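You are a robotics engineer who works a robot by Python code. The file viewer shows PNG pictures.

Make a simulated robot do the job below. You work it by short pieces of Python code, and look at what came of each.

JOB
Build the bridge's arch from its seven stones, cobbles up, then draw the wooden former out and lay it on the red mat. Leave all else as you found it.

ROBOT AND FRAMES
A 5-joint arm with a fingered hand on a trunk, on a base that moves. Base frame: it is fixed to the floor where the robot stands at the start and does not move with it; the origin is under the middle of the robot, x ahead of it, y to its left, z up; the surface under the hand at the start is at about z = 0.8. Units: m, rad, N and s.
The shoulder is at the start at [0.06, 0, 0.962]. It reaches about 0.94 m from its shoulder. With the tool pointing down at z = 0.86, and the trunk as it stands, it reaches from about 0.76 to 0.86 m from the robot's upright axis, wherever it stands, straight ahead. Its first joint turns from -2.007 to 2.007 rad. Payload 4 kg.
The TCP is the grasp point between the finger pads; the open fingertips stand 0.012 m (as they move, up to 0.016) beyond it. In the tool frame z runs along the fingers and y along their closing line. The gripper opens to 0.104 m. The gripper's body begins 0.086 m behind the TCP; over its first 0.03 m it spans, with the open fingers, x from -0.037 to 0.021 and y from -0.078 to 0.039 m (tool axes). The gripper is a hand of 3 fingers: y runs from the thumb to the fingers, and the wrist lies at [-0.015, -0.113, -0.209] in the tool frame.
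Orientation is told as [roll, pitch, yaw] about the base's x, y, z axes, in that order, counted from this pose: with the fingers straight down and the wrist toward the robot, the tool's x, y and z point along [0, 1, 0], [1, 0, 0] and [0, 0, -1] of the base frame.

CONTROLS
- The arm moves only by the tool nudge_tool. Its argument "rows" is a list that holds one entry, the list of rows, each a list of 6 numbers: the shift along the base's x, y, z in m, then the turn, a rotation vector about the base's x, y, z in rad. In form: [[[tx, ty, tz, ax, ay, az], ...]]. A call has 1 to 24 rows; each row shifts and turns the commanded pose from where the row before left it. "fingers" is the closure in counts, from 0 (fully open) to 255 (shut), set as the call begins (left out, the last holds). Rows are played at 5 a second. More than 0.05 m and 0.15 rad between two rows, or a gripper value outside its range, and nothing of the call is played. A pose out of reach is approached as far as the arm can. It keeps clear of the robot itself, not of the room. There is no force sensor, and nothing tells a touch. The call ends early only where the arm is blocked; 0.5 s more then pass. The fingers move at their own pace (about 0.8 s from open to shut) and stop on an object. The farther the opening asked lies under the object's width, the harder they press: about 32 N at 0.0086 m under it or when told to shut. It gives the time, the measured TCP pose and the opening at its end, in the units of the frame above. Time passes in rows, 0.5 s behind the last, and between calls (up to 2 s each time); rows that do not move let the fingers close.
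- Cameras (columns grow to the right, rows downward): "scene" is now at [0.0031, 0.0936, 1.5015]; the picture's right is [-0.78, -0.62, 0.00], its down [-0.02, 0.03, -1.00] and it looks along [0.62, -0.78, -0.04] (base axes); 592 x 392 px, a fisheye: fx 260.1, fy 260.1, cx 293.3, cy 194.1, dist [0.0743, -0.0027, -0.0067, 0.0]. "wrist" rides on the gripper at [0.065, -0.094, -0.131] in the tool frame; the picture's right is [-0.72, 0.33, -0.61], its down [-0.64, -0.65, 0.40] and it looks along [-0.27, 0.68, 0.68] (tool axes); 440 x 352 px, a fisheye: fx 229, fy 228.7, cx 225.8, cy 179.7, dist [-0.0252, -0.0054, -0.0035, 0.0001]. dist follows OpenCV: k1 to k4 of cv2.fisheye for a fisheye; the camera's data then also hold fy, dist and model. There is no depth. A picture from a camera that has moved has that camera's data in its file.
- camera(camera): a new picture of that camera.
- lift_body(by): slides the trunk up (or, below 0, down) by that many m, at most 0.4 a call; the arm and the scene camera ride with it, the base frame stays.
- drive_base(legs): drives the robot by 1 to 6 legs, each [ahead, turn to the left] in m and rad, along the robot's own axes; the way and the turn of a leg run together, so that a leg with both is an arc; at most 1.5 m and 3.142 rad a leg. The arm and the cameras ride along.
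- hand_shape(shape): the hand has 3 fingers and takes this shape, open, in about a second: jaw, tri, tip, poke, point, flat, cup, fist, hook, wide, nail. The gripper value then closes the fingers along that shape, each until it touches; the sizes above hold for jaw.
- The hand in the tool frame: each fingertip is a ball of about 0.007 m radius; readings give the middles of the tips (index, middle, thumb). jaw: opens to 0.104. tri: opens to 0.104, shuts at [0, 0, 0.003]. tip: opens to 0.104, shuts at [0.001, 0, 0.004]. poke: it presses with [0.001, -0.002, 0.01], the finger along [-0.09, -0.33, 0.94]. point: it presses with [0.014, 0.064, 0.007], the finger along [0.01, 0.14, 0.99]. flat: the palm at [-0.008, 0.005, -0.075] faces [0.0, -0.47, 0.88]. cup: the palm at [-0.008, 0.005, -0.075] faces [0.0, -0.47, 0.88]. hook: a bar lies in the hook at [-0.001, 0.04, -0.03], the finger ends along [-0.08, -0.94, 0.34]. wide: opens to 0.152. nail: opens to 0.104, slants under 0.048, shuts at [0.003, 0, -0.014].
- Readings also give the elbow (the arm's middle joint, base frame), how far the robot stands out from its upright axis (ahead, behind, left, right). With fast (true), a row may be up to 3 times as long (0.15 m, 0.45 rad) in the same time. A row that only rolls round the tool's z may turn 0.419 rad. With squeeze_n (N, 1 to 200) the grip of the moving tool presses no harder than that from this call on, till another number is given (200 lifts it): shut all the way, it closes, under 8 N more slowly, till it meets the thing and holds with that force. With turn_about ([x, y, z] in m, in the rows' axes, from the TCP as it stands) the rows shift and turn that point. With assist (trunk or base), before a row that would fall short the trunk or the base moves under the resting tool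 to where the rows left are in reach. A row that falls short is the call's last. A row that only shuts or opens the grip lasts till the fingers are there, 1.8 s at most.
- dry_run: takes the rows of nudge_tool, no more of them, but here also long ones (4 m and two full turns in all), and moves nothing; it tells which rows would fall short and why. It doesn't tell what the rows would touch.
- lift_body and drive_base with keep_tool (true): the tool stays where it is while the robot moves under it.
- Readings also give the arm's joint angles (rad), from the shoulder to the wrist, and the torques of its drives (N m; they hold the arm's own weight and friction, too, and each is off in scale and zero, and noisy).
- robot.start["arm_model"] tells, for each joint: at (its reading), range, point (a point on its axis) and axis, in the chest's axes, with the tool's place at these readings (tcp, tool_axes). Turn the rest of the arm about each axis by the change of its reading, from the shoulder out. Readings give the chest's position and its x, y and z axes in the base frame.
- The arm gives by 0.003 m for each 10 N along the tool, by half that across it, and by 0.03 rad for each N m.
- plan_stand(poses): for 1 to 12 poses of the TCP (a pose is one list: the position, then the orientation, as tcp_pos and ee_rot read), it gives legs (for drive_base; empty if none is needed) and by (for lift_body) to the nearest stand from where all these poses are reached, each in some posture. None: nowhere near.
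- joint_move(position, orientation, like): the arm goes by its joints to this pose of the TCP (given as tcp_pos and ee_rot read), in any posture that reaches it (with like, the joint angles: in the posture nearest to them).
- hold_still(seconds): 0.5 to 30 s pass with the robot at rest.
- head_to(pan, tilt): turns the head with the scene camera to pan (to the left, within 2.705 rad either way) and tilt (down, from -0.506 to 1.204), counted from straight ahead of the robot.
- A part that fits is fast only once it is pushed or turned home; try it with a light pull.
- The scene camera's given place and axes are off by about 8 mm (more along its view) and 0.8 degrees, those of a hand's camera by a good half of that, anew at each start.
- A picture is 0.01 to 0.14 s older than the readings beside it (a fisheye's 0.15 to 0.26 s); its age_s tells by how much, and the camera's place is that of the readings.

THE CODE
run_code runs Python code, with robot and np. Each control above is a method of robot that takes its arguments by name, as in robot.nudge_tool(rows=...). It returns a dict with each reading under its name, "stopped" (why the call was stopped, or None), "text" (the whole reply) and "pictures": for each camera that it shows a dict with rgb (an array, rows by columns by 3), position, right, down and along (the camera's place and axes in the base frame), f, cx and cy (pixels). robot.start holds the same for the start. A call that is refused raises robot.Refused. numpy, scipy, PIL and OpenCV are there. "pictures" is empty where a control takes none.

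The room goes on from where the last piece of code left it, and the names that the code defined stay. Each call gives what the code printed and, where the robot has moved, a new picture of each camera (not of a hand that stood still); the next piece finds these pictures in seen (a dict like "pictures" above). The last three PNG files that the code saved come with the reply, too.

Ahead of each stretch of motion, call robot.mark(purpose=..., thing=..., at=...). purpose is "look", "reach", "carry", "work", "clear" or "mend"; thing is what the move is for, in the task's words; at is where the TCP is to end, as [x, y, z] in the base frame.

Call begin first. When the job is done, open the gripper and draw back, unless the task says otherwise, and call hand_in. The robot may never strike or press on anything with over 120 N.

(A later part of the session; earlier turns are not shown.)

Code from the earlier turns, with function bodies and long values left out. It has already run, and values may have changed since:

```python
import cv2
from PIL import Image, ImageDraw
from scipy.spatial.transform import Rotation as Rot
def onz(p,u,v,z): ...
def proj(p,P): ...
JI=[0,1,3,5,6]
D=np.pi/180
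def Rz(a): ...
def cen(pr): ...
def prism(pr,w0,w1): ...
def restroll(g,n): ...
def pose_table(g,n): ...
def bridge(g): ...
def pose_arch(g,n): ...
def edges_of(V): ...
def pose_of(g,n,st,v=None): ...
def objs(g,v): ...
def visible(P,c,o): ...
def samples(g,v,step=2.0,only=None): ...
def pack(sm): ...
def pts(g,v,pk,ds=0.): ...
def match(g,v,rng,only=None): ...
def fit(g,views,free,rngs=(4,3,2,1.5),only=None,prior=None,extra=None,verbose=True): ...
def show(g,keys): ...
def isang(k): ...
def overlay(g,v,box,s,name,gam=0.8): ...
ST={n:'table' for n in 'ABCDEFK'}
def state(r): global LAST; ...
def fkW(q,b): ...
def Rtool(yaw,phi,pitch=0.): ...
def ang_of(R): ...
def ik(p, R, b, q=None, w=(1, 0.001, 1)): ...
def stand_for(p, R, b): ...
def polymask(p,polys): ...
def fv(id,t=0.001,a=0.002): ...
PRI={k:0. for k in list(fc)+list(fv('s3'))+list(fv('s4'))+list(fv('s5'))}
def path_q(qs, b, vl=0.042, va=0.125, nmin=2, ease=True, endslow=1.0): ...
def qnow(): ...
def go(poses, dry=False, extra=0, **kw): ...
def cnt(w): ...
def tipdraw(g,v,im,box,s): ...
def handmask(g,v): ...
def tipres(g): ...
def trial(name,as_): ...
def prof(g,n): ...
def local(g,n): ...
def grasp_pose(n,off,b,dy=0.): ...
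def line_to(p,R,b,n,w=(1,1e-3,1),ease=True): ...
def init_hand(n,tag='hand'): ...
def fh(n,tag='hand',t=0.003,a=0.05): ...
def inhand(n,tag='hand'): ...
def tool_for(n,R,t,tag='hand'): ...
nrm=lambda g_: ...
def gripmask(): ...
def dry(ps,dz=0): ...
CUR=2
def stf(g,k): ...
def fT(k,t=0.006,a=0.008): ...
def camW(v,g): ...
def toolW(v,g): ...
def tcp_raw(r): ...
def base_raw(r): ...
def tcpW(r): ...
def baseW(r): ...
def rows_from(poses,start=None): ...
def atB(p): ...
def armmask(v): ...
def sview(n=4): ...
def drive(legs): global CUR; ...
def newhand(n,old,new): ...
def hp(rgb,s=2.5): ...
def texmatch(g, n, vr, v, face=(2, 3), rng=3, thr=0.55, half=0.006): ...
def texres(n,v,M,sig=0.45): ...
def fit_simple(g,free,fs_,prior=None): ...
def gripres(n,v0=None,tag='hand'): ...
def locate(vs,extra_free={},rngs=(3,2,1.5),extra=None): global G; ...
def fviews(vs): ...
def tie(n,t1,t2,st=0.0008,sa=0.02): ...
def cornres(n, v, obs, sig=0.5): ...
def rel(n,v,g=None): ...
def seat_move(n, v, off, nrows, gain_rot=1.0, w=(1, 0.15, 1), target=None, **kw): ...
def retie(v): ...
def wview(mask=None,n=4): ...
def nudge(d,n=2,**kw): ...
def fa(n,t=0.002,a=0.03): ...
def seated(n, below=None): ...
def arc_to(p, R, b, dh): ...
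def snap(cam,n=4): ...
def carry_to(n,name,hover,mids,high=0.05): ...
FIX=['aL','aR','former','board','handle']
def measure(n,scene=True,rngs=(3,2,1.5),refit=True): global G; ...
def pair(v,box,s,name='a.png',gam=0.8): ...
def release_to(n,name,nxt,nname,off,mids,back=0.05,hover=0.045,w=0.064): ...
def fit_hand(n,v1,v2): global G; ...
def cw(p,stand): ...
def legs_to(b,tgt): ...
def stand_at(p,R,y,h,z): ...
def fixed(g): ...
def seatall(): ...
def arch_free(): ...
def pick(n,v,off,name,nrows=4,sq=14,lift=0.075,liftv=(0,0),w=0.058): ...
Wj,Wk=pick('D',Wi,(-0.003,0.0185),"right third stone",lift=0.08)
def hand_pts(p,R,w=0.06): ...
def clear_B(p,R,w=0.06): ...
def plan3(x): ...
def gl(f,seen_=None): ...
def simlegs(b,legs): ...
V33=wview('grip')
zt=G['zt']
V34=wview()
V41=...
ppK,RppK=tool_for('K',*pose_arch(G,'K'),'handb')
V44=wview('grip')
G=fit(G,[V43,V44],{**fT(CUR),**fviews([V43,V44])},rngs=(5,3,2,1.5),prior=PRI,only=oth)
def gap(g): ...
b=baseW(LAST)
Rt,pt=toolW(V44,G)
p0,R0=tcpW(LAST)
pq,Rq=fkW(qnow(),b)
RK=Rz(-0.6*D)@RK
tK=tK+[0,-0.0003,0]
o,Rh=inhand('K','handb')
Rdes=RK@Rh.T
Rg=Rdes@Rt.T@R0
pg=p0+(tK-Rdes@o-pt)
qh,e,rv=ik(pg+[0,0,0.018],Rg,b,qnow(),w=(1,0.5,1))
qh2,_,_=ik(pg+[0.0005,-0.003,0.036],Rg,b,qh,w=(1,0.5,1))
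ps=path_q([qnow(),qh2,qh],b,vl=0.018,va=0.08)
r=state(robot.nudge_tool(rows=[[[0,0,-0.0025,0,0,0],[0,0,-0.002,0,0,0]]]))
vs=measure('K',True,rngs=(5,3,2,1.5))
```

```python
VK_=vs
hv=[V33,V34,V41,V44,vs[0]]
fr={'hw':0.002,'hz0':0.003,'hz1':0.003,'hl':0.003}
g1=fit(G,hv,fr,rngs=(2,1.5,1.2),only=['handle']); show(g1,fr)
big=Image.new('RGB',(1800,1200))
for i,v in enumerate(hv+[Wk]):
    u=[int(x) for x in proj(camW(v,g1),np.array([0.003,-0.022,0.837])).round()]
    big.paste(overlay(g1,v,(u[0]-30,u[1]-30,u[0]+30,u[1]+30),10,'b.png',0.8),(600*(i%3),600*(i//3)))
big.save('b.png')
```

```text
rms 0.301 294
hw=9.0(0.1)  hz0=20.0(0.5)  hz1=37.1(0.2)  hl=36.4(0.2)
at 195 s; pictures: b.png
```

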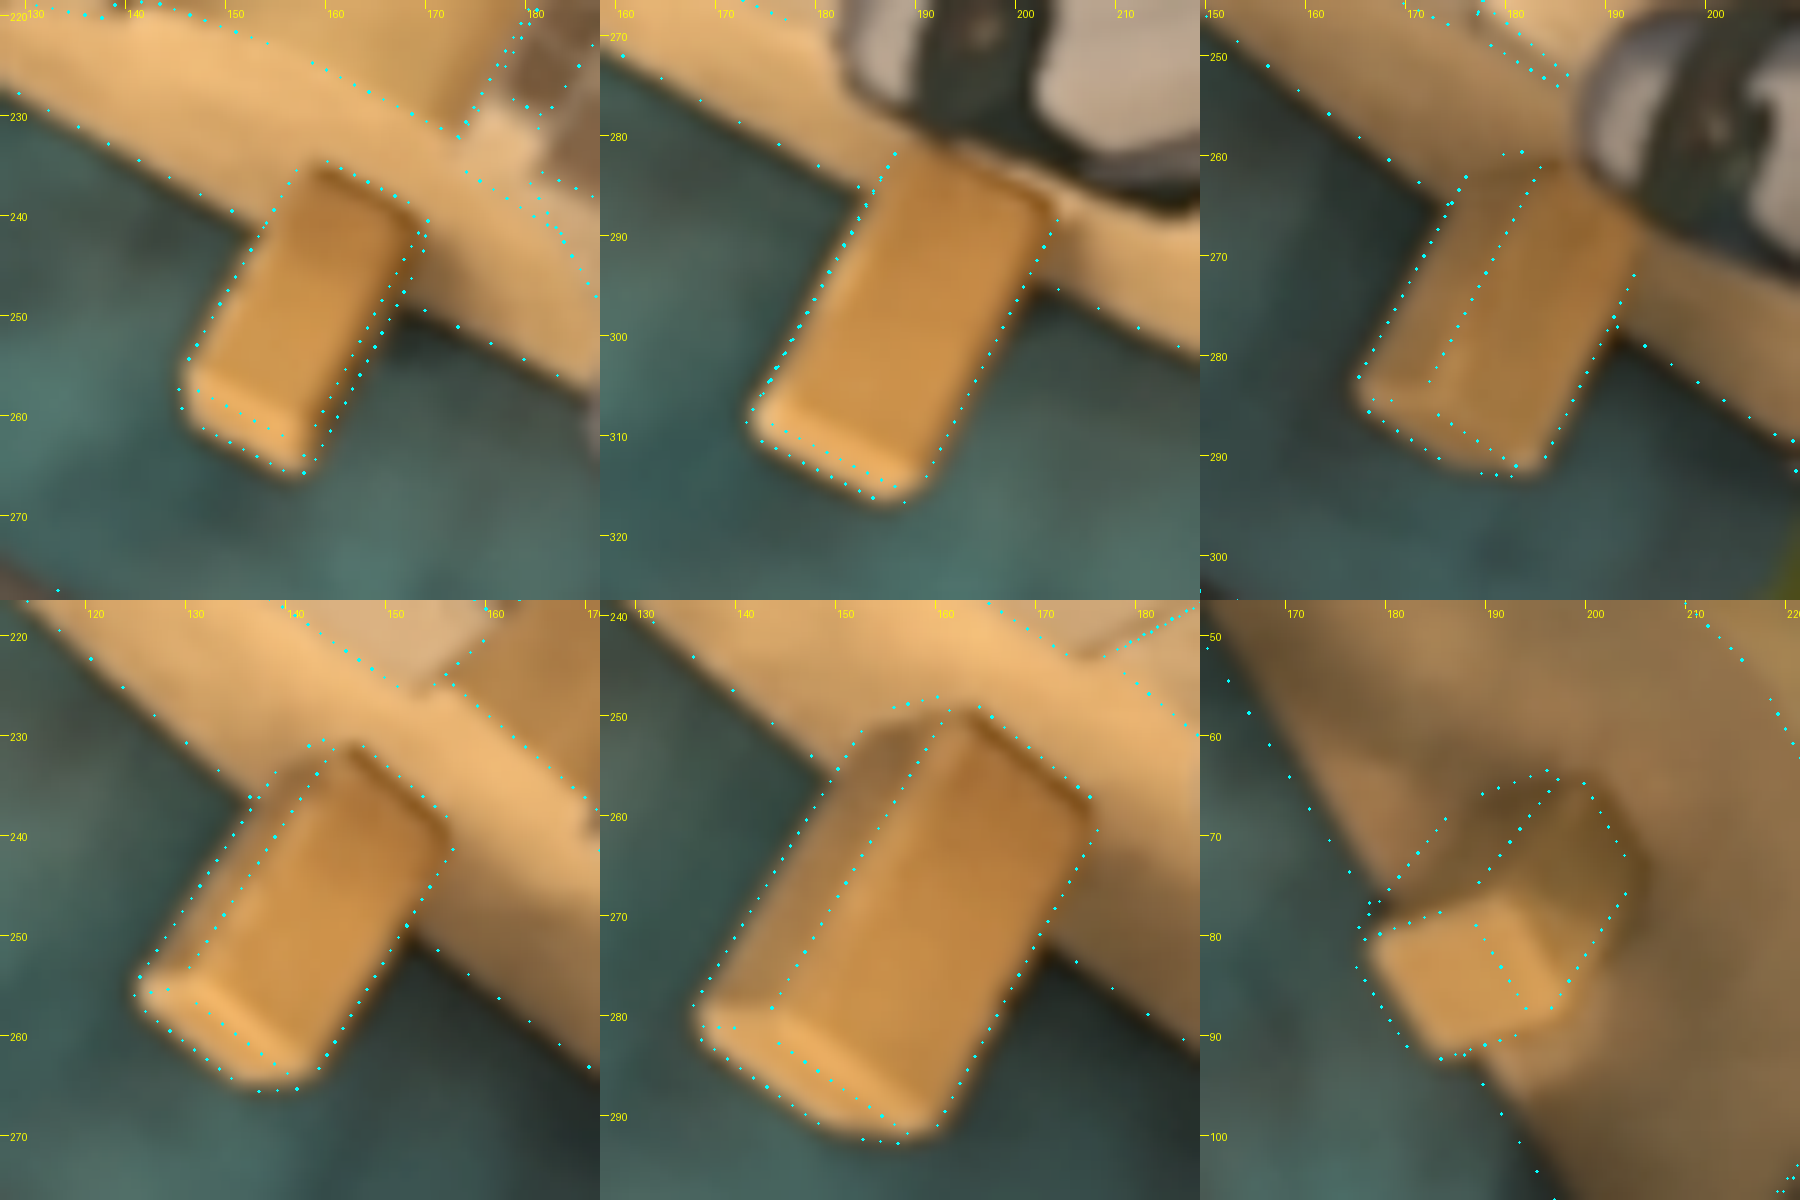

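```python
G.update(hw=0.009,hz0=0.020,hz1=0.0376,hl=0.0364)
def handle_pose(g,th,yg=-0.0205,dz=0.0052):
    R,t=bridge(g); Rf=R@Rz(g['fyaw']); tf=t+R@np.array([g['fx'],g['fy'],0])
    c_,s_=np.cos(th),np.sin(th); Rt=Rf@np.array([[0,s_,c_],[1,0,0],[0,c_,-s_]]).T
    return tf+Rf@np.array([0,-g['Wf']/2+yg,(g['hz0']+g['hz1'])/2+dz]),Rt
b=baseW(LAST)
for th_ in (45,50,55):
    pH,RH=handle_pose(G,th_*D)
    for y_,h_ in ((-0.555,-0.1),(-0.56,-0.2)):
        bF,qF,e,rv=stand_at(pH,RH,y_,h_,b[3]); 
        q2_,e2,rv2=ik(pH+[0,-0.047,0],RH,bF,qF,w=(1,1,1))
        print(th_,pH.round(4),np.linalg.det(RH).round(2),(ang_of(RH)/D).round(1),bF.round(3),qF[JI].round(2),round(e,5),(rv/D).round(2),(RH@rv2/D).round(2))
pH,RH=handle_pose(G,50*D)
for nm,c_,r_ in hand_pts(pH,RH,0.036):
    print(nm,(c_*1000).round(0),round(r_*1000),end=' | ')
```

```text
45 [ 0.0033 -0.0255  0.842 ] 1.0 [-89.8 -45.    0. ] [-0.567 -0.555 -0.1    0.837] [-0.86  0.56  1.47  0.14  1.03] 0.0 [ 0.    0.04 -0.  ] [-0.98 -0.84 -1.85]
45 [ 0.0033 -0.0255  0.842 ] 1.0 [-89.8 -45.    0. ] [-0.577 -0.56  -0.2    0.837] [-0.96  0.61  1.39  0.17  1.03] 0.0 [ 0.    0.04 -0.  ] [-0.95 -0.82 -1.81]
50 [ 0.0033 -0.0255  0.842 ] 1.0 [-89.8 -40.   -0. ] [-0.621 -0.555 -0.1    0.837] [-0.81  0.71  1.19  0.33  0.95] 0.0 [ 0.    0.03 -0.  ] [-1.04 -0.81 -1.67]
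50 [ 0.0033 -0.0255  0.842 ] 1.0 [-89.8 -40.   -0. ] [-0.633 -0.56  -0.2    0.837] [-0.91  0.77  1.09  0.37  0.95] 0.0 [ 0.    0.03 -0.  ] [-1.02 -0.8  -1.64]
55 [ 0.0033 -0.0255  0.842 ] 1.0 [-89.8 -35.    0. ] [-0.694 -0.555 -0.1    0.837] [-0.76  0.99  0.65  0.65  0.86] 0.0 [ 0.    0.02 -0.  ] [-1.08 -0.75 -1.48]
55 [ 0.0033 -0.0255  0.842 ] 1.0 [-89.8 -35.    0. ] [-0.707 -0.56  -0.2    0.837] [-0.85  1.22  0.21  0.84  0.86] 1e-05 [-0.22  0.35  0.02] [-1.05 -0.74 -1.45]
index [ 28. -18. 843.] 7 | index [ 30. -24. 851.] 8 | index [ 31. -29. 859.] 9 | index [ 32. -34. 868.] 9 | index [ 33. -40. 876.] 10 | index [ 34. -45. 884.] 11 | middle [ 28. -31. 832.] 7 | middle [ 30. -38. 839.] 8 | middle [ 31. -44. 847.] 9 | middle [ 32. -51. 854.] 9 | middle [ 33. -57. 861.] 10 | middle [ 35. -64. 869.] 11 | knuckle [ 31. -58. 880.] 24 | knuckle [ 28. -65. 887.] 25 | knuckle [ 24. -72. 895.] 26 | knuckle [ 21. -79. 902.] 28 | knuckle [ 17. -86. 909.] 29 | knuckle [ 14. -93. 916.] 30 | thumb [-22. -24. 840.] 8 | thumb [-23. -29. 846.] 9 | thumb [-25. -35. 853.] 10 | thumb [-26. -40. 859.] 11 | thumb [-28. -46. 866.] 12 | thumb [-30. -51. 873.] 13 | thumb2 [-30. -51. 873.] 14 | thumb2 [-31. -58. 880.] 16 | thumb2 [-32. -65. 887.] 17 | thumb2 [-34. -72. 894.] 19 | thumb2 [-35. -79. 902.] 20 | thumb2 [-36. -86. 909.] 22 | wrist [ -31. -103.  921.] 40 | wrist [ -47. -116.  935.] 43 | wrist [ -62. -130.  950.] 46 | wrist [ -78. -144.  964.] 49 | wrist [ -94. -158.  978.] 52 | wrist [-109. -172.  992.] 55 | cam [ -56. -116.  949.] 12 | cam [ -64. -105.  958.] 13 | cam [-72. -94. 966.] 14 | cam [-79. -83. 975.] 16 | cam [-87. -71. 983.] 17 | cam [-95. -60. 992.] 18 |
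at 195 s; pictures: none, as the robot has not moved
```

```python
def go_rel(poses,start=None,**kw):
    # rows purely from the arm model, so that reading noise does not enter
    st=start or fkW(qnow(),baseW(LAST)); rows=rows_from(poses,st); A=np.array(rows)
    r=state(robot.nudge_tool(rows=[rows],**kw))
    if r['stopped'] or 'out of reach' in r['text']: print(r['text'])
    p,R=tcpW(r); print('n=%d max %.3f %.3f'%(len(rows),np.linalg.norm(A[:,:3],axis=1).max(),np.linalg.norm(A[:,3:],axis=1).max()),'tcp',(p*1000).round(1),'ang',(ang_of(R)/D).round(1),'err',((p-poses[-1][0])*1000).round(1),(Rot.from_matrix(R@poses[-1][1].T).as_rotvec()/D).round(1),'open',r['opening'],'tau',np.array(r['joint torques'])[JI],'chest',r['chest position'][2])
    return r
b=baseW(LAST)
bF,qF,e,rv=stand_at(pH,RH,-0.558,-0.15,b[3]); legsF=legs_to(b,bF); print(bF.round(3),legsF)
qFh,_,_=ik(pH-RH[:,2]*0.095,RH,bF,qF); print(qFh[JI].round(2),fkW(qFh,bF)[0],fkW(qFh,b)[0])
qs_=qnow(); P0_,R0_=fkW(qs_,b)
qa,_,_=ik(P0_-R0_[:,2]*0.022,R0_,b,qs_); qb,_,_=ik(P0_-R0_[:,2]*0.05+[0.008,-0.004,0],R0_,b,qa)
qm=0.5*(qb+qFh); Pm,Rm_=fkW(qm,b); qm,_,_=ik(np.array([Pm[0],-0.045,0.945]),Rm_,b,qm,w=(1,1,1))
ps=path_q([qs_,qa,qb,qm,qFh],b,vl=0.046,va=0.135)
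for P,Q in ps: print((P*1000).round(0),(ang_of(Q)/D).round(0),'wall',round(min(0.105-c_[1]-r_ for nm,c_,r_ in hand_pts(P,Q,0.064))*1000),'low',round(min(c_[2]-r_ for nm,c_,r_ in hand_pts(P,Q,0.064))*1000))
for f_ in np.linspace(0,1,7):
    bb=simlegs(b,[[legsF[0][0]*min(1,2*f_),legsF[0][1]*min(1,2*f_)],[legsF[1][0]*max(0,2*f_-1),legsF[1][1]*max(0,2*f_-1)]])[-1]; print(bb,fkW(qFh,bb)[0].round(3))
print(dry(ps))
```

```text
[-0.628 -0.558 -0.15   0.837] [[np.float64(-0.25767337898652803), np.float64(-0.16481571897142874)], [np.float64(-0.25767337898652803), np.float64(-0.004318303290594731)]]
[-0.8   0.59  1.14  0.56  0.85] [ 0.00359839 -0.0866019   0.91477364] [ 0.42696889 -0.04128522  0.91477364]
[ -3.  13. 921.] [2. 6. 2.] wall 28 low 909
[ 16.   5. 953.] [-0.  6.  3.] wall 36 low 941
[ 51.  -2. 955.] [-7.  3.  4.] wall 44 low 941
[ 84. -10. 952.] [-14.   1.   5.] wall 54 low 938
[115. -18. 948.] [-20.  -2.   5.] wall 64 low 934
[146. -27. 945.] [-27.  -5.   5.] wall 77 low 931
[175. -36. 944.] [-33.  -9.   6.] wall 90 low 929
[205. -45. 945.] [-40. -12.   6.] wall 105 low 930
[235. -50. 947.] [-46. -15.   6.] wall 116 low 932
[268. -52. 946.] [-52. -19.   5.] wall 121 low 932
[303. -50. 942.] [-59. -23.   5.] wall 123 low 929
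[341. -47. 936.] [-65. -26.   4.] wall 123 low 923
[381. -44. 927.] [-72. -30.   2.] wall 124 low 912
[413. -42. 919.] [-78. -33.   1.] wall 125 low 903
[427. -41. 915.] [-80. -35.   0.] wall 125 low 898
[-0.116 -0.612  0.019  0.837] [ 0.427 -0.041  0.915]
[-0.202 -0.612 -0.036  0.837] [ 0.372 -0.072  0.915]
[-0.288 -0.606 -0.091  0.837] [ 0.314 -0.098  0.915]
[-0.373 -0.596 -0.146  0.837] [ 0.256 -0.122  0.915]
[-0.458 -0.583 -0.147  0.837] [ 0.172 -0.11   0.915]
[-0.543 -0.571 -0.149  0.837] [ 0.088 -0.099  0.915]
[-0.628 -0.558 -0.15   0.837] [ 0.003 -0.087  0.915]
every row is in reach
at 195 s; pictures: scene, wrist
```

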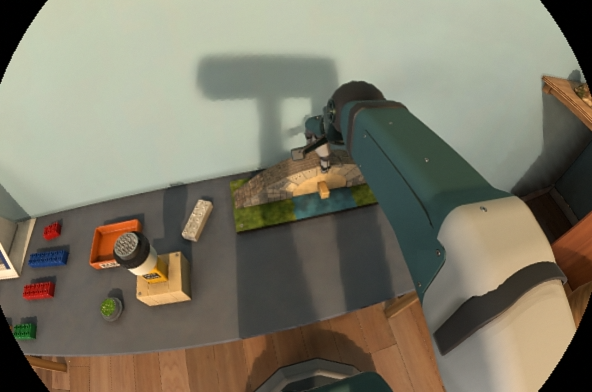

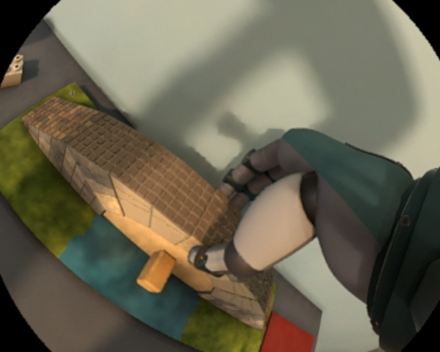

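```python
robot.mark(purpose="clear", thing="keystone", at=atB(fkW(qb,b)[0]))
r=state(robot.nudge_tool(rows=[[[0.]*6]],fingers=cnt(0.064))); ST['K']='arch'; print(r['opening'],r['fingertips'])
for i,x_ in enumerate([0.0002,-0.0005,0.003,0,0,-0.011]): G['Ka%d'%i]=x_
assert r['opening']>0.06
go_rel(ps)
V45=sview()
G=fit(G,[V45],fviews([V45]),rngs=(3,2,1.5),prior=PRI)
pair(V45,(280,140,365,205),10,'b.png',0.8)
```

```text
0.0653 [[0.0053, 0.0401, 0.0041], [-0.0107, 0.0399, 0.0037], [0.0005, -0.0411, 0.003]]
n=15 max 0.041 0.126 tcp [427.4 -40.6 913.2] ang [-80.  -34.5   0.1] err [ 0.4  0.7 -1.6] [-0.  -0.1 -0. ] open 0.0653 tau [  0.19 -22.57  -8.02  -0.63  -0.08] chest 0.8368
rms 0.433 527
at 199 s; pictures: scene, wrist, b.png
```

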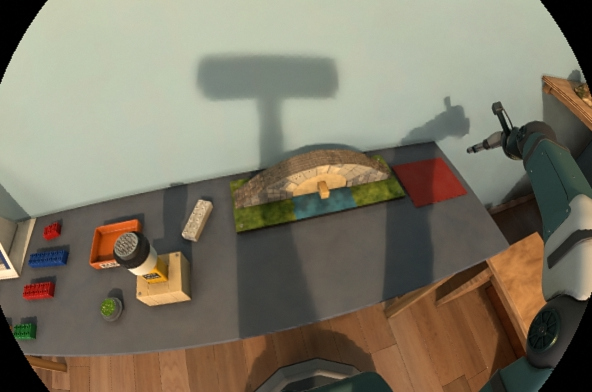

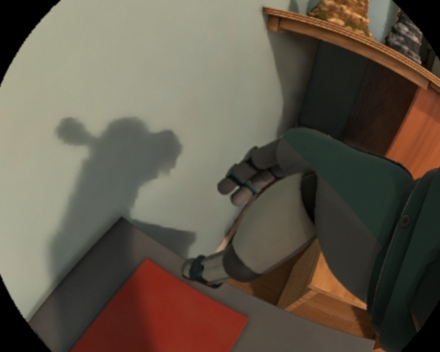

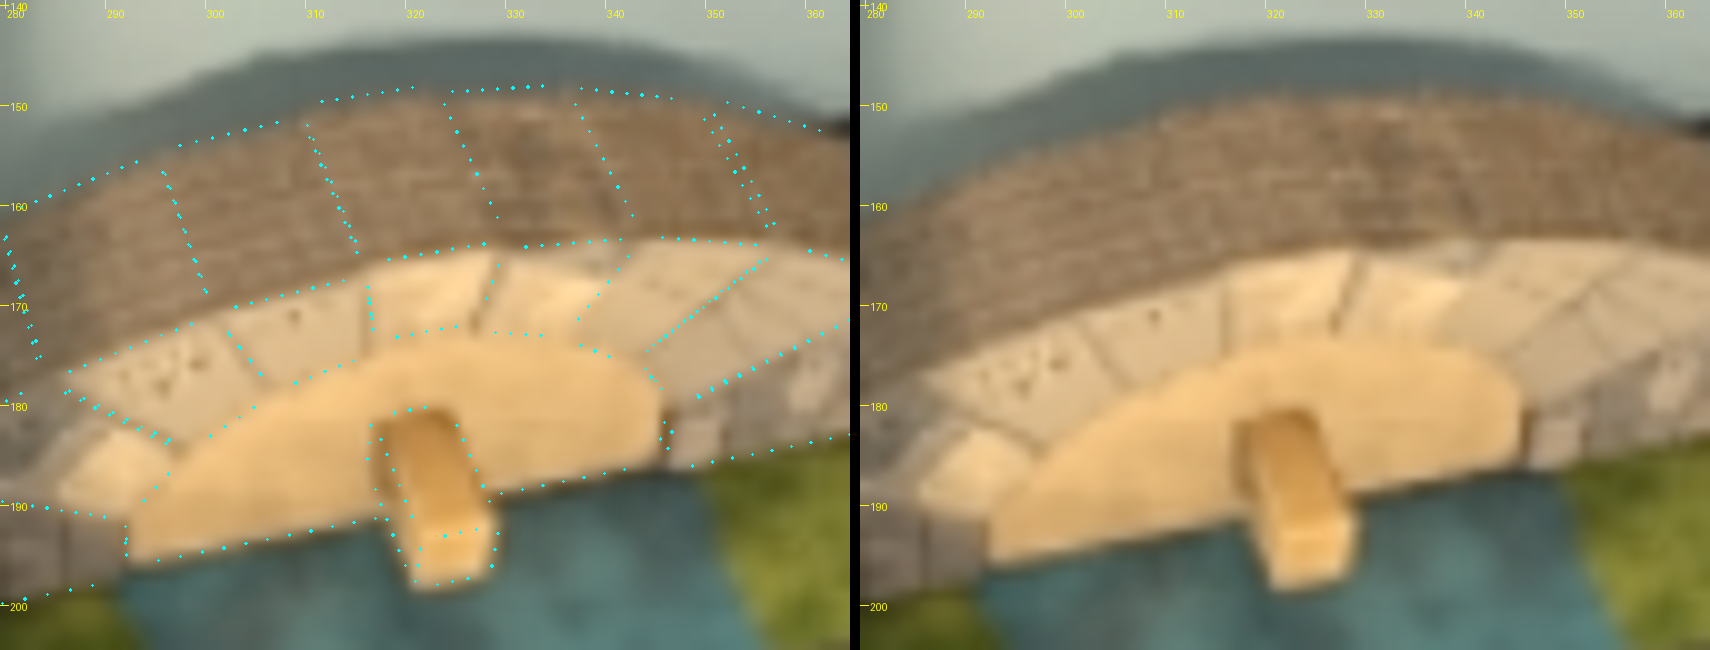

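```python
V46=wview(); c=camW(V46,G)
for nm,u in [('mat br',(147.3,258.5)),('mat fr',(248.5,319.5))]: print(nm,onz(c,*u,zt).round(4))
b=baseW(LAST); legsF=legs_to(b,bF)
robot.mark(purpose="reach", thing="wooden former", at=atB(pH))
r=drive(legsF)
V47=sview(); V48=wview()
G=fit(G,[V47,V48],{**fT(CUR),**fviews([V47,V48])},rngs=(6,4,3,2,1.5),prior=PRI); show(G,{**fT(CUR),**fv(V48['id'])})
b=baseW(LAST); print(b)
q,e,rv=ik(pH,RH,b,qF,w=(1,1e-3,1)); print(q[JI].round(2),e,(rv/D).round(1),ang_of(fkW(q,b)[1])/D)
pair(V48,(60,130,260,330),4,'a.png',0.7)
```

```text
mat br [0.4039 0.0364 0.7965]
mat fr [ 0.4026 -0.1046  0.7965]
stand 14 [-0.6186 -0.5569 -0.1539  0.8366] None open 0.0653
rms 0.457 1246
T14x=-3.8(1.2)  T14y=4.0(1.3)  T14yaw=-0.1(0.1)  w103_0=0.9(0.8)  w103_1=0.8(0.9)  w103_2=2.0(0.3)  w103_3=-0.1(0.1)  w103_4=0.3(0.1)  w103_5=-0.0(0.1)
[-0.61998932 -0.5543741  -0.15512448  0.8366    ]
[-0.87  0.71  1.19  0.33  0.95] 1.4295159282796243e-11 [ 0.   0.3 -0. ] [-8.97643822e+01 -4.03397651e+01 -3.82934089e-07]
at 203 s; pictures: scene, wrist, a.png
```

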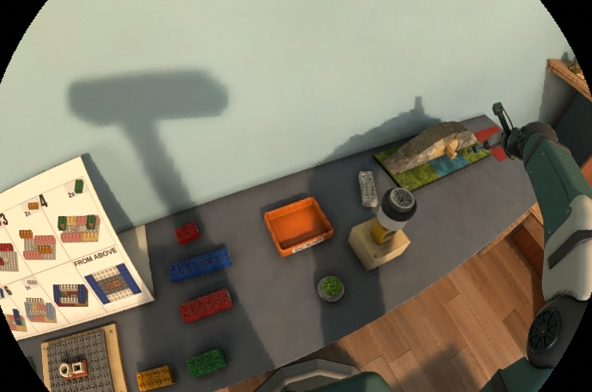

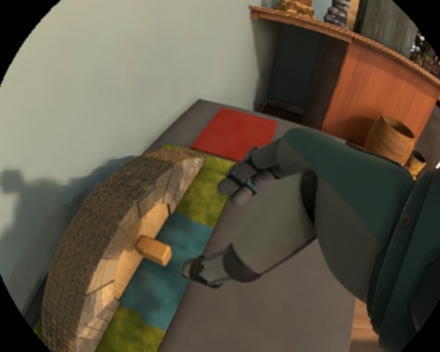

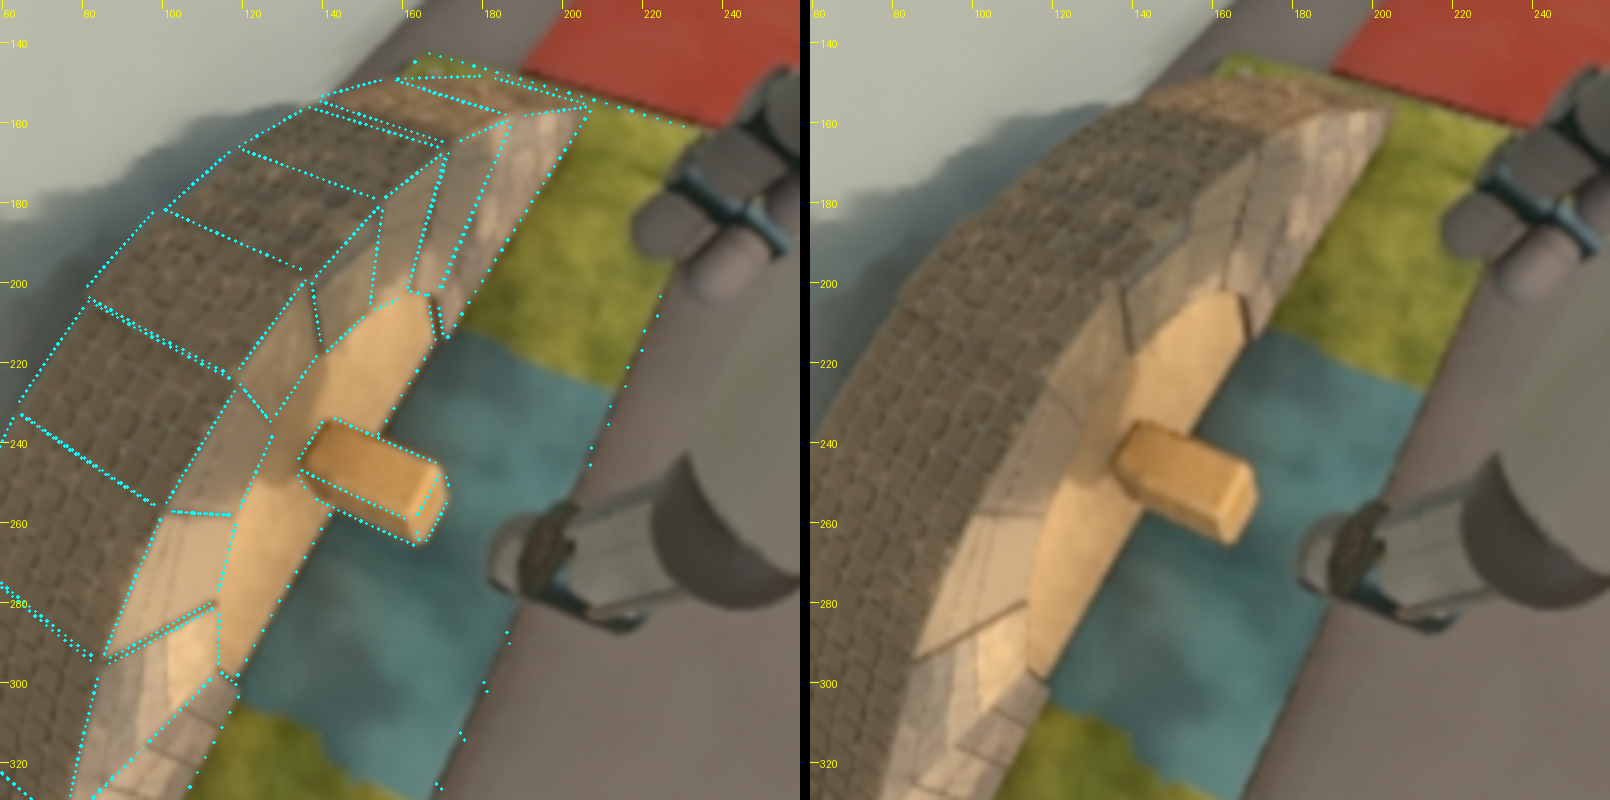

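```python
def seatall7():
    below=dict(A=None,F=None,C='A',E='F',D='E',B='C'); fs_=[seated(n,below[n]) for n in below]
    return lambda g: np.concatenate([f(g) for f in fs_])
def stones(g):
    for n in 'ACBKDEF': print(n,' '.join('%5.1f'%(g.get(n+'a%d'%i,0)*(1000 if i<3 else 1/D)) for i in range(6)))
bv=[V45,V48]
G=fit(G,bv,{**fviews(bv),**{k+'a%d'%i:(0.001 if i<3 else 0.015) for k in 'ACBKDEF' for i in range(6)},'fx':0.001,'fy':0.001,'fyaw':0.01},rngs=(2,1.5),prior={k:v for k,v in PRI.items() if '_' in k},extra=seatall7()); stones(G); show(G,{'fx':0,'fy':0,'fyaw':0})
G_before=dict(G)
b=baseW(LAST); pH,RH=handle_pose(G,49.7*D)
Rt,pt=toolW(V48,G); pq,Rq=fkW(qnow(),b); print('meas-model',(pt-pq)*1000,Rot.from_matrix(Rt@Rq.T).as_rotvec()/D)
tg=pq+(pH+[0,-0.001,0]-pt); Rg=RH@Rt.T@Rq
qg,e,rv=ik(tg,Rg,b,qnow(),w=(1,0.05,1)); Pg,Rg=fkW(qg,b); print(rv/D)
q1_,_,_=ik(Pg-Rg[:,2]*0.04,Rg,b,qg,w=(1,0.05,1)); q2_,_,_=ik(Pg-Rg[:,2]*0.02,Rg,b,qg,w=(1,0.05,1))
ps=path_q([qnow(),q1_,q2_,qg],b,vl=0.022,va=0.1); print(np.array([p_ for p_,_ in ps]).round(4))
robot.mark(purpose="reach", thing="wooden former", at=atB(pH))
go_rel(ps,fingers=cnt(0.036))
V49=wview()
G=fit(G,[V49],{k:v*2 for k,v in fviews([V49]).items()},rngs=(5,3,2,1.5),prior=PRI); show(G,fv(V49['id']))
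Rt,pt=toolW(V49,G); print('tcp-target',((pt-pH)*1000).round(1),(Rot.from_matrix(Rt@RH.T).as_rotvec()/D).round(1),LAST['fingertips'])
pair(V49,(130,150,290,300),5,'a.png',0.7)
```

```text
rms 0.42 1424
A  -0.2  -1.3   0.0  -0.3   0.1  -1.2
C  -0.2  -1.5  -0.1  -0.6   0.1  -1.5
B   0.1  -0.9  -0.7  -0.3   0.0  -1.3
K  -0.4  -1.4   2.4  -0.4  -0.4  -0.1
D  -1.2  -0.4  -0.8  -0.4   0.1   0.1
E  -1.8   1.0  -2.0  -0.8  -0.0   0.3
F   0.6   0.6   0.3   0.0  -0.0  -0.5
fx=-0.3(0.3)  fy=-0.5(0.2)  fyaw=-0.1(0.2)
meas-model [-0.30369487  0.11951541  0.34707951] [ 0.01084967  0.26939932 -0.1405022 ]
[-0.00035244 -0.081696    0.00014908]
[[ 0.0115 -0.0805  0.9049]
 [ 0.0066 -0.069   0.8889]
 [ 0.0036 -0.0555  0.8742]
 [ 0.0034 -0.0417  0.8595]
 [ 0.0034 -0.0314  0.8471]
 [ 0.0034 -0.0268  0.8417]]
n=6 max 0.020 0.023 tcp [  3.8 -27.7 841.3] ang [-89.5 -40.    0.3] err [ 0.4 -0.9 -0.4] [-0.2  0.1 -0. ] open 0.0353 tau [-1.00e-02 -2.60e+01 -7.64e+00 -6.90e-01  3.00e-02] chest 0.8366
rms 0.454 941
w104_0=2.5(0.2)  w104_1=-1.7(0.2)  w104_2=2.4(0.2)  w104_3=0.1(0.1)  w104_4=0.5(0.1)  w104_5=0.2(0.0)
tcp-target [ 2.5 -4.4  0.7] [-0.   0.2  0.2] [[0.0059, 0.0245, 0.0036], [-0.011, 0.0251, 0.0034], [-0.0002, -0.0258, 0.0029]]
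at 204 s; pictures: scene, wrist, a.png
```

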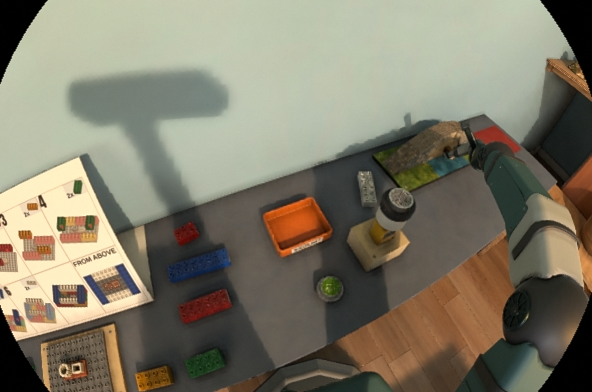

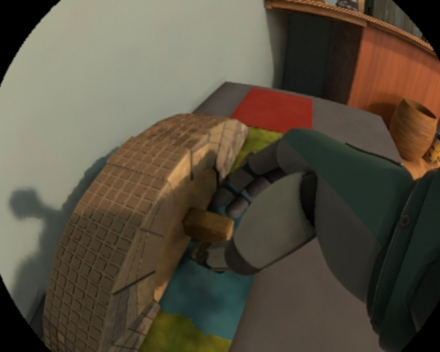

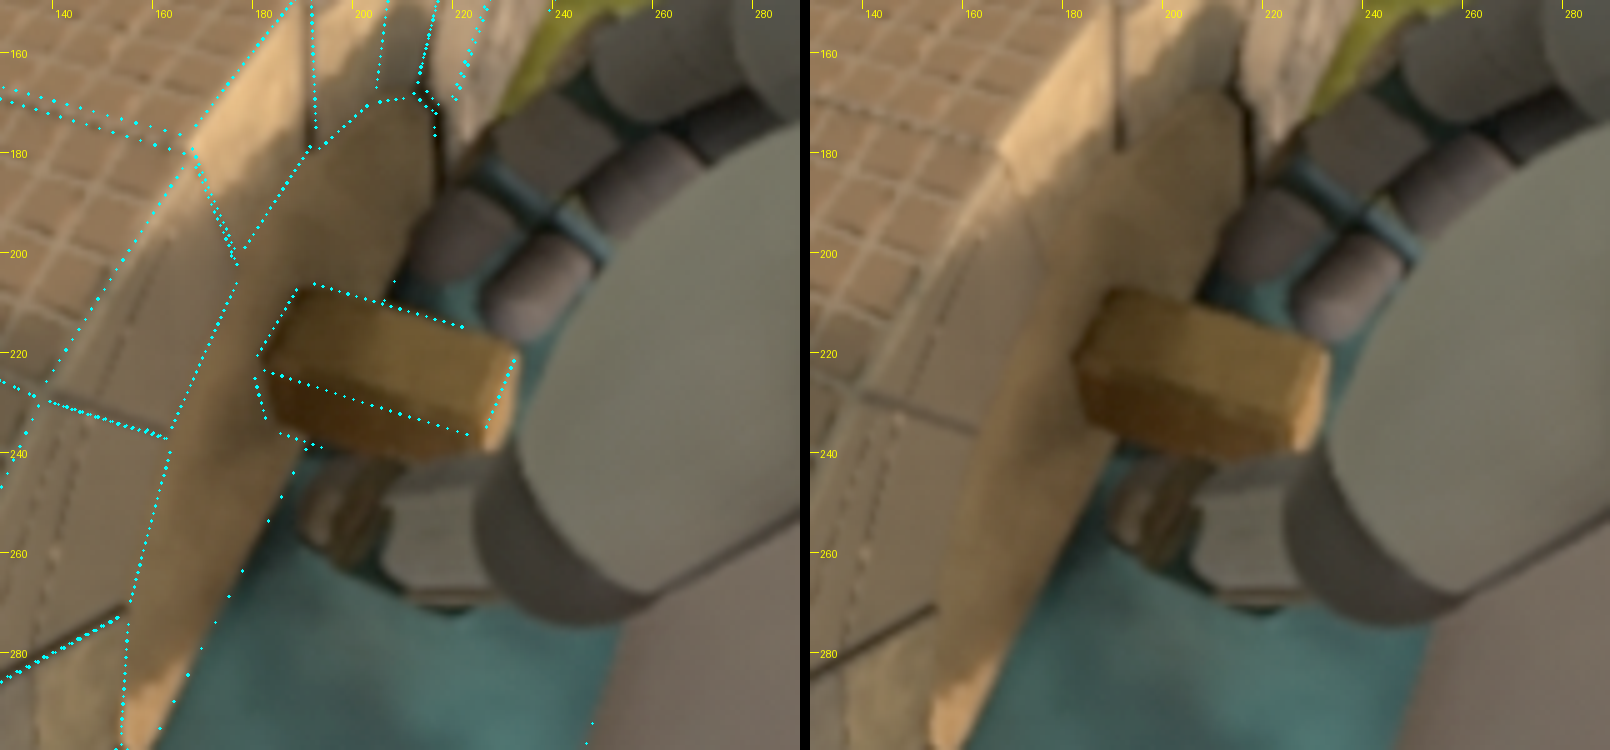

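```python
pair(V49,(30,90,290,352),3,'a.png',0.6)
g1=fit(G,[V49],fv(V49['id'],0.004,0.008),rngs=(3,2,1.5,1.2),prior=PRI); show(g1,fv(V49['id']))
Rt,pt=toolW(V49,g1); print('tcp-target',((pt-pH)*1000).round(1),(Rot.from_matrix(Rt@RH.T).as_rotvec()/D).round(1))
print('raw cam-tied',(toolW(V49,{k:v for k,v in G.items() if not k.startswith(V49['id'])})[1]*1000).round(1),'reading',(tcpW(LAST)[0]*1000).round(1),'model',(fkW(qnow(),baseW(LAST))[0]*1000).round(1),'target',(pH*1000).round(1))
print('V48',(toolW(V48,G)[1]*1000).round(1)); show(G,fv(V48['id']))
cam=camW(V49,g1); im=overlay(g1,V49,(165,175,255,275),10,'b.png',0.55); dd=ImageDraw.Draw(im)
for t_ in LAST['fingertips']:
    P=pt+Rt@np.array(t_); u=(proj(cam,P)-[165,175]+0.5)*10; rr=0.007/np.linalg.norm(P-cam['position'])*229*10
    dd.ellipse([u[0]-rr,u[1]-rr,u[0]+rr,u[1]+rr],outline=(255,0,0)); print((P*1000).round(1))
im.save('b.png')
```

```text
rms 0.37 942
w104_0=2.6(0.2)  w104_1=-1.7(0.2)  w104_2=2.5(0.2)  w104_3=0.1(0.1)  w104_4=0.5(0.1)  w104_5=0.2(0.0)
tcp-target [ 2.5 -4.5  0.8] [-0.   0.3  0.2]
raw cam-tied [  4.3 -29.1 840.9] reading [  3.8 -27.7 841.3] model [  4.  -26.9 841.9] target [  3.1 -25.7 842. ]
V48 [ 14.7 -86.9 913.6]
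w103_0=0.7(0.0)  w103_1=0.2(0.0)  w103_2=1.2(0.0)  w103_3=-0.0(0.0)  w103_4=0.3(0.0)  w103_5=-0.0(0.0)
[ 30.  -23.1 843.7]
[ 30.7 -36.2 833. ]
[-20.2 -28.6 840.5]
at 204 s; pictures: a.png, b.png
```

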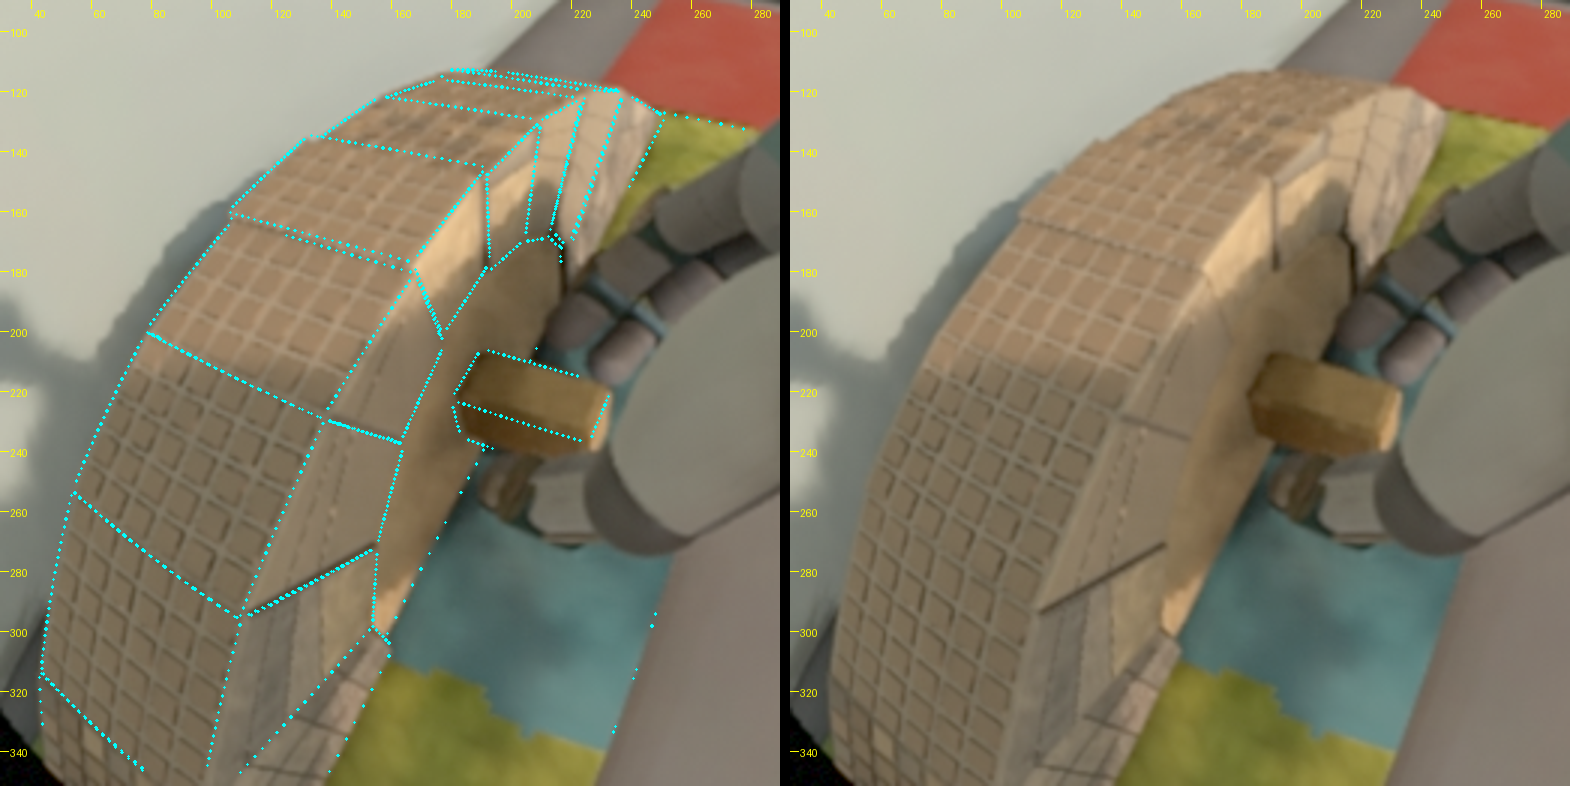

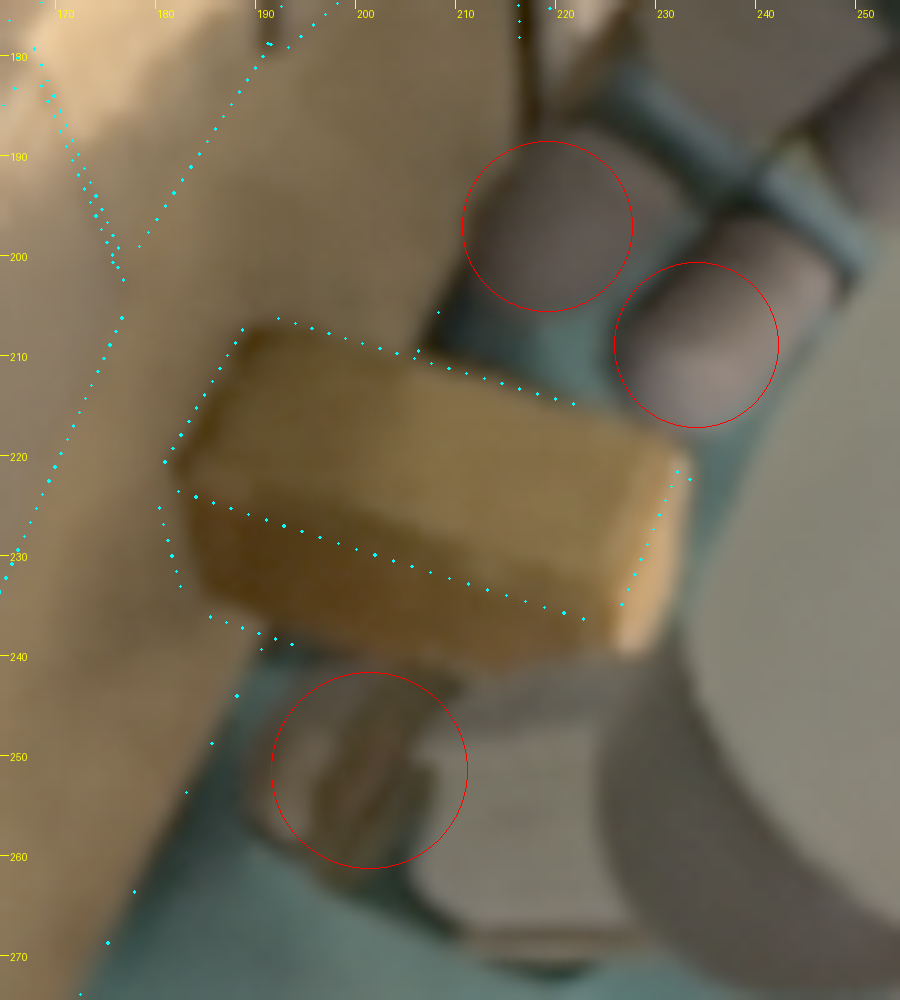

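```python
V50=sview()
def shift(p1,p2,box):
    a_=cv2.cvtColor(p1['rgb'],cv2.COLOR_RGB2GRAY).astype(np.float32)[box[1]:box[3],box[0]:box[2]]; c_=cv2.cvtColor(p2['rgb'],cv2.COLOR_RGB2GRAY).astype(np.float32)[box[1]:box[3],box[0]:box[2]]
    W_=np.eye(2,3,dtype=np.float32); cc,W_=cv2.findTransformECC(a_,c_,W_,cv2.MOTION_TRANSLATION,(3,100,1e-6)); return W_[:,2].round(2),round(cc,3)
for box in [(20,170,150,330),(160,210,345,320),(300,330,460,390)]: print(shift(V47['p'],V50['p'],box))
print(LAST['robot x, y, heading'],LAST['chest position'],LAST['chest axes'])
# refit the hover view on its own with loose priors, against the same model
for v in (V48,V49):
    g2=fit(G,[v],fv(v['id'],0.005,0.01),rngs=(4,3,2,1.5,1.2),prior=PRI); show(g2,fv(v['id'])); print((toolW(v,g2)[1]*1000).round(1),(Rot.from_matrix(toolW(v,g2)[0]@RH.T).as_rotvec()/D).round(2))
    g2=fit(G,[v],fv(v['id'],0.005,0.01),rngs=(4,3,2,1.5,1.2),prior=PRI,only=FIX); show(g2,fv(v['id'])); print((toolW(v,g2)[1]*1000).round(1),(Rot.from_matrix(toolW(v,g2)[0]@RH.T).as_rotvec()/D).round(2))
print(V48['p'].get('age_s'),V49['p'].get('age_s'))
```

```text
(array([-0.9 ,  0.51], dtype=float32), 0.998)
(array([0.02, 0.01], dtype=float32), 0.979)
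(array([0.18, 0.  ], dtype=float32), 0.993)
[0.1433, -0.1655, -1.992] [0.1448, -0.1678, 0.8366] [[-0.4104, -0.9119, -0.0001], [0.9119, -0.4104, -0.0003], [0.0003, -0.0002, 1.0]]
rms 0.315 852
w103_0=1.7(0.4)  w103_1=0.2(0.4)  w103_2=1.7(0.3)  w103_3=-0.0(0.1)  w103_4=0.5(0.1)  w103_5=0.1(0.1)
[ 15.1 -86.9 913.7] [-5.7   0.34 -0.41]
rms 0.307 264
w103_0=1.3(0.5)  w103_1=-0.1(1.0)  w103_2=1.6(0.6)  w103_3=0.0(0.2)  w103_4=0.5(0.1)  w103_5=0.1(0.1)
[ 14.9 -87.  913.7] [-5.65  0.27 -0.42]
rms 0.369 942
w104_0=2.6(0.2)  w104_1=-1.7(0.2)  w104_2=2.5(0.2)  w104_3=0.1(0.1)  w104_4=0.5(0.1)  w104_5=0.2(0.0)
[  5.6 -30.2 842.8] [-0.04  0.26  0.18]
rms 0.337 179
w104_0=2.4(0.4)  w104_1=-0.9(0.8)  w104_2=2.7(0.4)  w104_3=-0.1(0.3)  w104_4=0.5(0.1)  w104_5=0.1(0.1)
[  5.4 -30.3 842.7] [-0.29  0.29  0.  ]
0.19 0.198
at 204 s; pictures: none, as the robot has not moved
```

```python
for y0 in (60,150,230,310):
    out=[]
    for x0 in range(20,560,70):
        try:
            s_,cc=shift(V47['p'],V50['p'],(x0,y0,min(x0+70,590),y0+75)); out.append('(%5.2f,%5.2f|%.2f)'%(s_[0],s_[1],cc))
        except Exception as e: out.append('   --   ')
    print(y0,' '.join(out))
df=np.abs(V47['p']['rgb'].astype(int)-V50['p']['rgb'].astype(int)).max(2)
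Image.fromarray(np.clip(df*8,0,255).astype(np.uint8)).resize((1184,784)).save('a.png')
print(V47['p']['position'],V50['p']['position'],V47['p']['along'],V50['p']['along'])
```

```text
60 ( 0.58,-0.24|0.98) ( 0.29,-0.09|0.98) ( 0.16,-0.06|0.99)    --       --    ( 5.94,11.55|0.91) (-16.66, 4.29|0.86) ( 0.35, 0.27|0.95)
150 (-1.10, 0.66|1.00) (-1.11, 0.56|0.99) ( 0.11,-0.10|1.00) (-0.70, 0.13|1.00) (-0.10, 0.09|0.97) (-1.01,-0.11|0.71) (-28.20,12.05|0.78)    --   
230 (-0.74, 0.51|1.00) (-0.91, 0.47|0.99) (-0.62, 0.21|0.98) (-0.91, 0.29|0.97) (-0.34, 0.10|0.93) ( 1.19,-0.69|0.93) (-1.09,-0.74|0.91) (-13.51,-17.91|0.56)
310 (-0.43, 0.33|0.99) (-0.69, 0.37|0.99) (-1.07, 0.35|0.94) ( 0.04,-0.08|1.00) ( 0.68,-0.08|0.98) ( 0.07, 0.04|0.99) (-12.83,-20.44|0.88) (15.40,56.60|0.97)
[ 0.3905 -0.236   1.292 ] [ 0.3907 -0.2358  1.292 ] [ 0.4771 -0.396  -0.7846] [ 0.4767 -0.3965 -0.7846]
at 204 s; pictures: a.png
```

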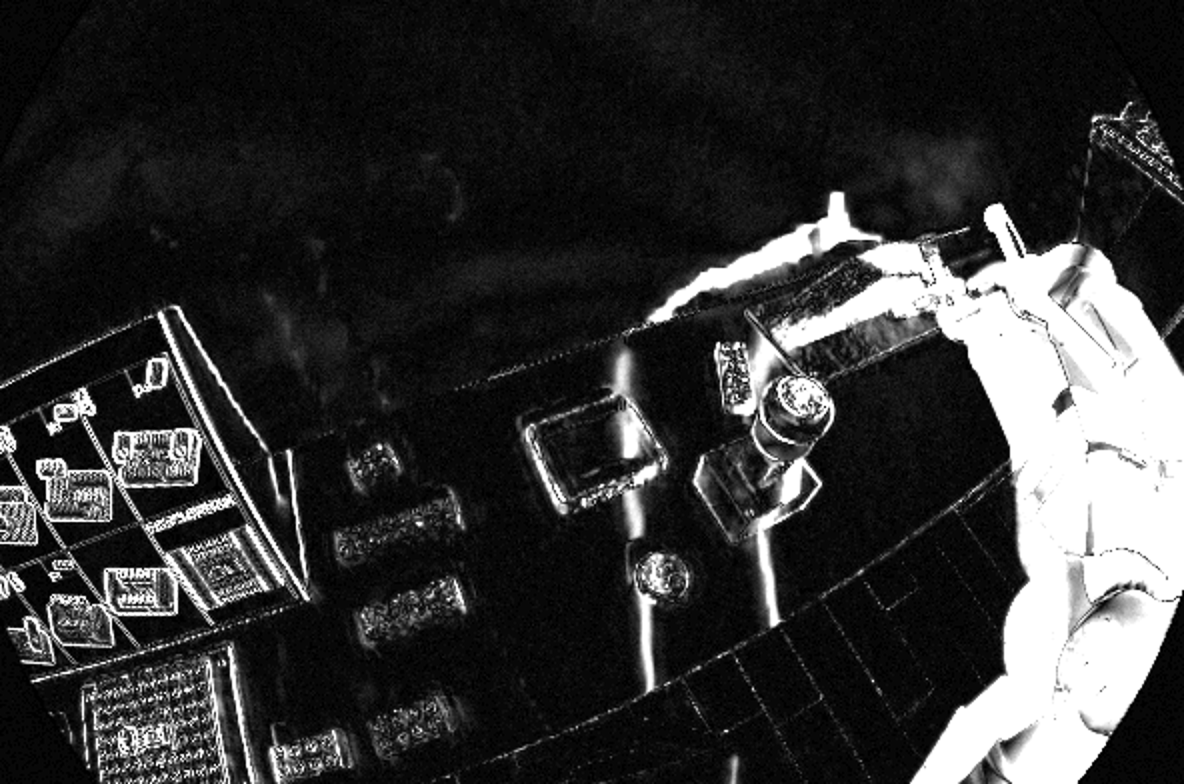

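```python
for k in fv(V49['id']): G[k]=0.
G=fit(G,[V49,V50],{**fT(CUR),**fviews([V49,V50])},rngs=(5,3,2,1.5),prior=PRI); show(G,{**fT(CUR),**fv(V49['id']),**fv(V50['id'])})
b=baseW(LAST); pH,RH=handle_pose(G,49.7*D,yg=-0.020)
Rt,pt=toolW(V49,G); pq,Rq=fkW(qnow(),b); print(b,'meas-model',((pt-pq)*1000).round(1),(Rot.from_matrix(Rt@Rq.T).as_rotvec()/D).round(2),'to go',((pH-pt)*1000).round(1))
qg,e,rv=ik(pq+(pH-pt),Rq,b,qnow(),w=(1,0.05,1)); Pg,Rg=fkW(qg,b)
go_rel(line_to(Pg,Rg,b,2),fingers=cnt(0.026))
V51=wview()
G=fit(G,[V51],{k:v*2 for k,v in fviews([V51]).items()},rngs=(5,3,2,1.5),prior=PRI); show(G,fv(V51['id']))
Rt,pt=toolW(V51,G); print('tcp-target',((pt-pH)*1000).round(1),(Rot.from_matrix(Rt@RH.T).as_rotvec()/D).round(1))
for t_ in LAST['fingertips']: print(((pt+Rt@np.array(t_))*1000).round(1))
pair(V51,(160,170,260,280),8,'a.png',0.55)
```

```text
rms 0.455 1206
T14x=-0.8(1.3)  T14y=1.1(1.4)  T14yaw=0.0(0.1)  w104_0=0.4(0.9)  w104_1=0.2(0.9)  w104_2=2.3(0.1)  w104_3=0.1(0.1)  w104_4=0.4(0.1)  w104_5=0.1(0.1)  s105_0=-0.4(0.9)  s105_1=-0.2(0.9)  s105_2=-0.1(0.9)  s105_3=0.0(0.1)  s105_4=0.1(0.1)  s105_5=-0.1(0.1)
[-0.61712266 -0.55725581 -0.15296239  0.8366    ] meas-model [-0.2 -1.6  0.8] [-0.03  0.52 -0.03] to go [-2.5  4.9 -0.7]
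n=2 max 0.003 0.006 tcp [  3.5 -22.3 840.4] ang [-89.1 -40.9   0.5] err [ 0.2  1.3 -0.8] [-0.1 -0.   0.1] open 0.0287 tau [  0.   -24.43  -7.83  -0.63   0.03] chest 0.8366
rms 0.437 918
w106_0=0.8(0.2)  w106_1=-0.8(0.2)  w106_2=0.8(0.2)  w106_3=0.5(0.1)  w106_4=0.3(0.1)  w106_5=0.1(0.0)
tcp-target [-0.   1.9 -0.8] [ 1.  -0.1  0.4]
[ 23.  -16.7 842.7]
[ 23.  -29.9 832.4]
[-14.9 -22.  839.2]
at 205 s; pictures: scene, wrist, a.png
```

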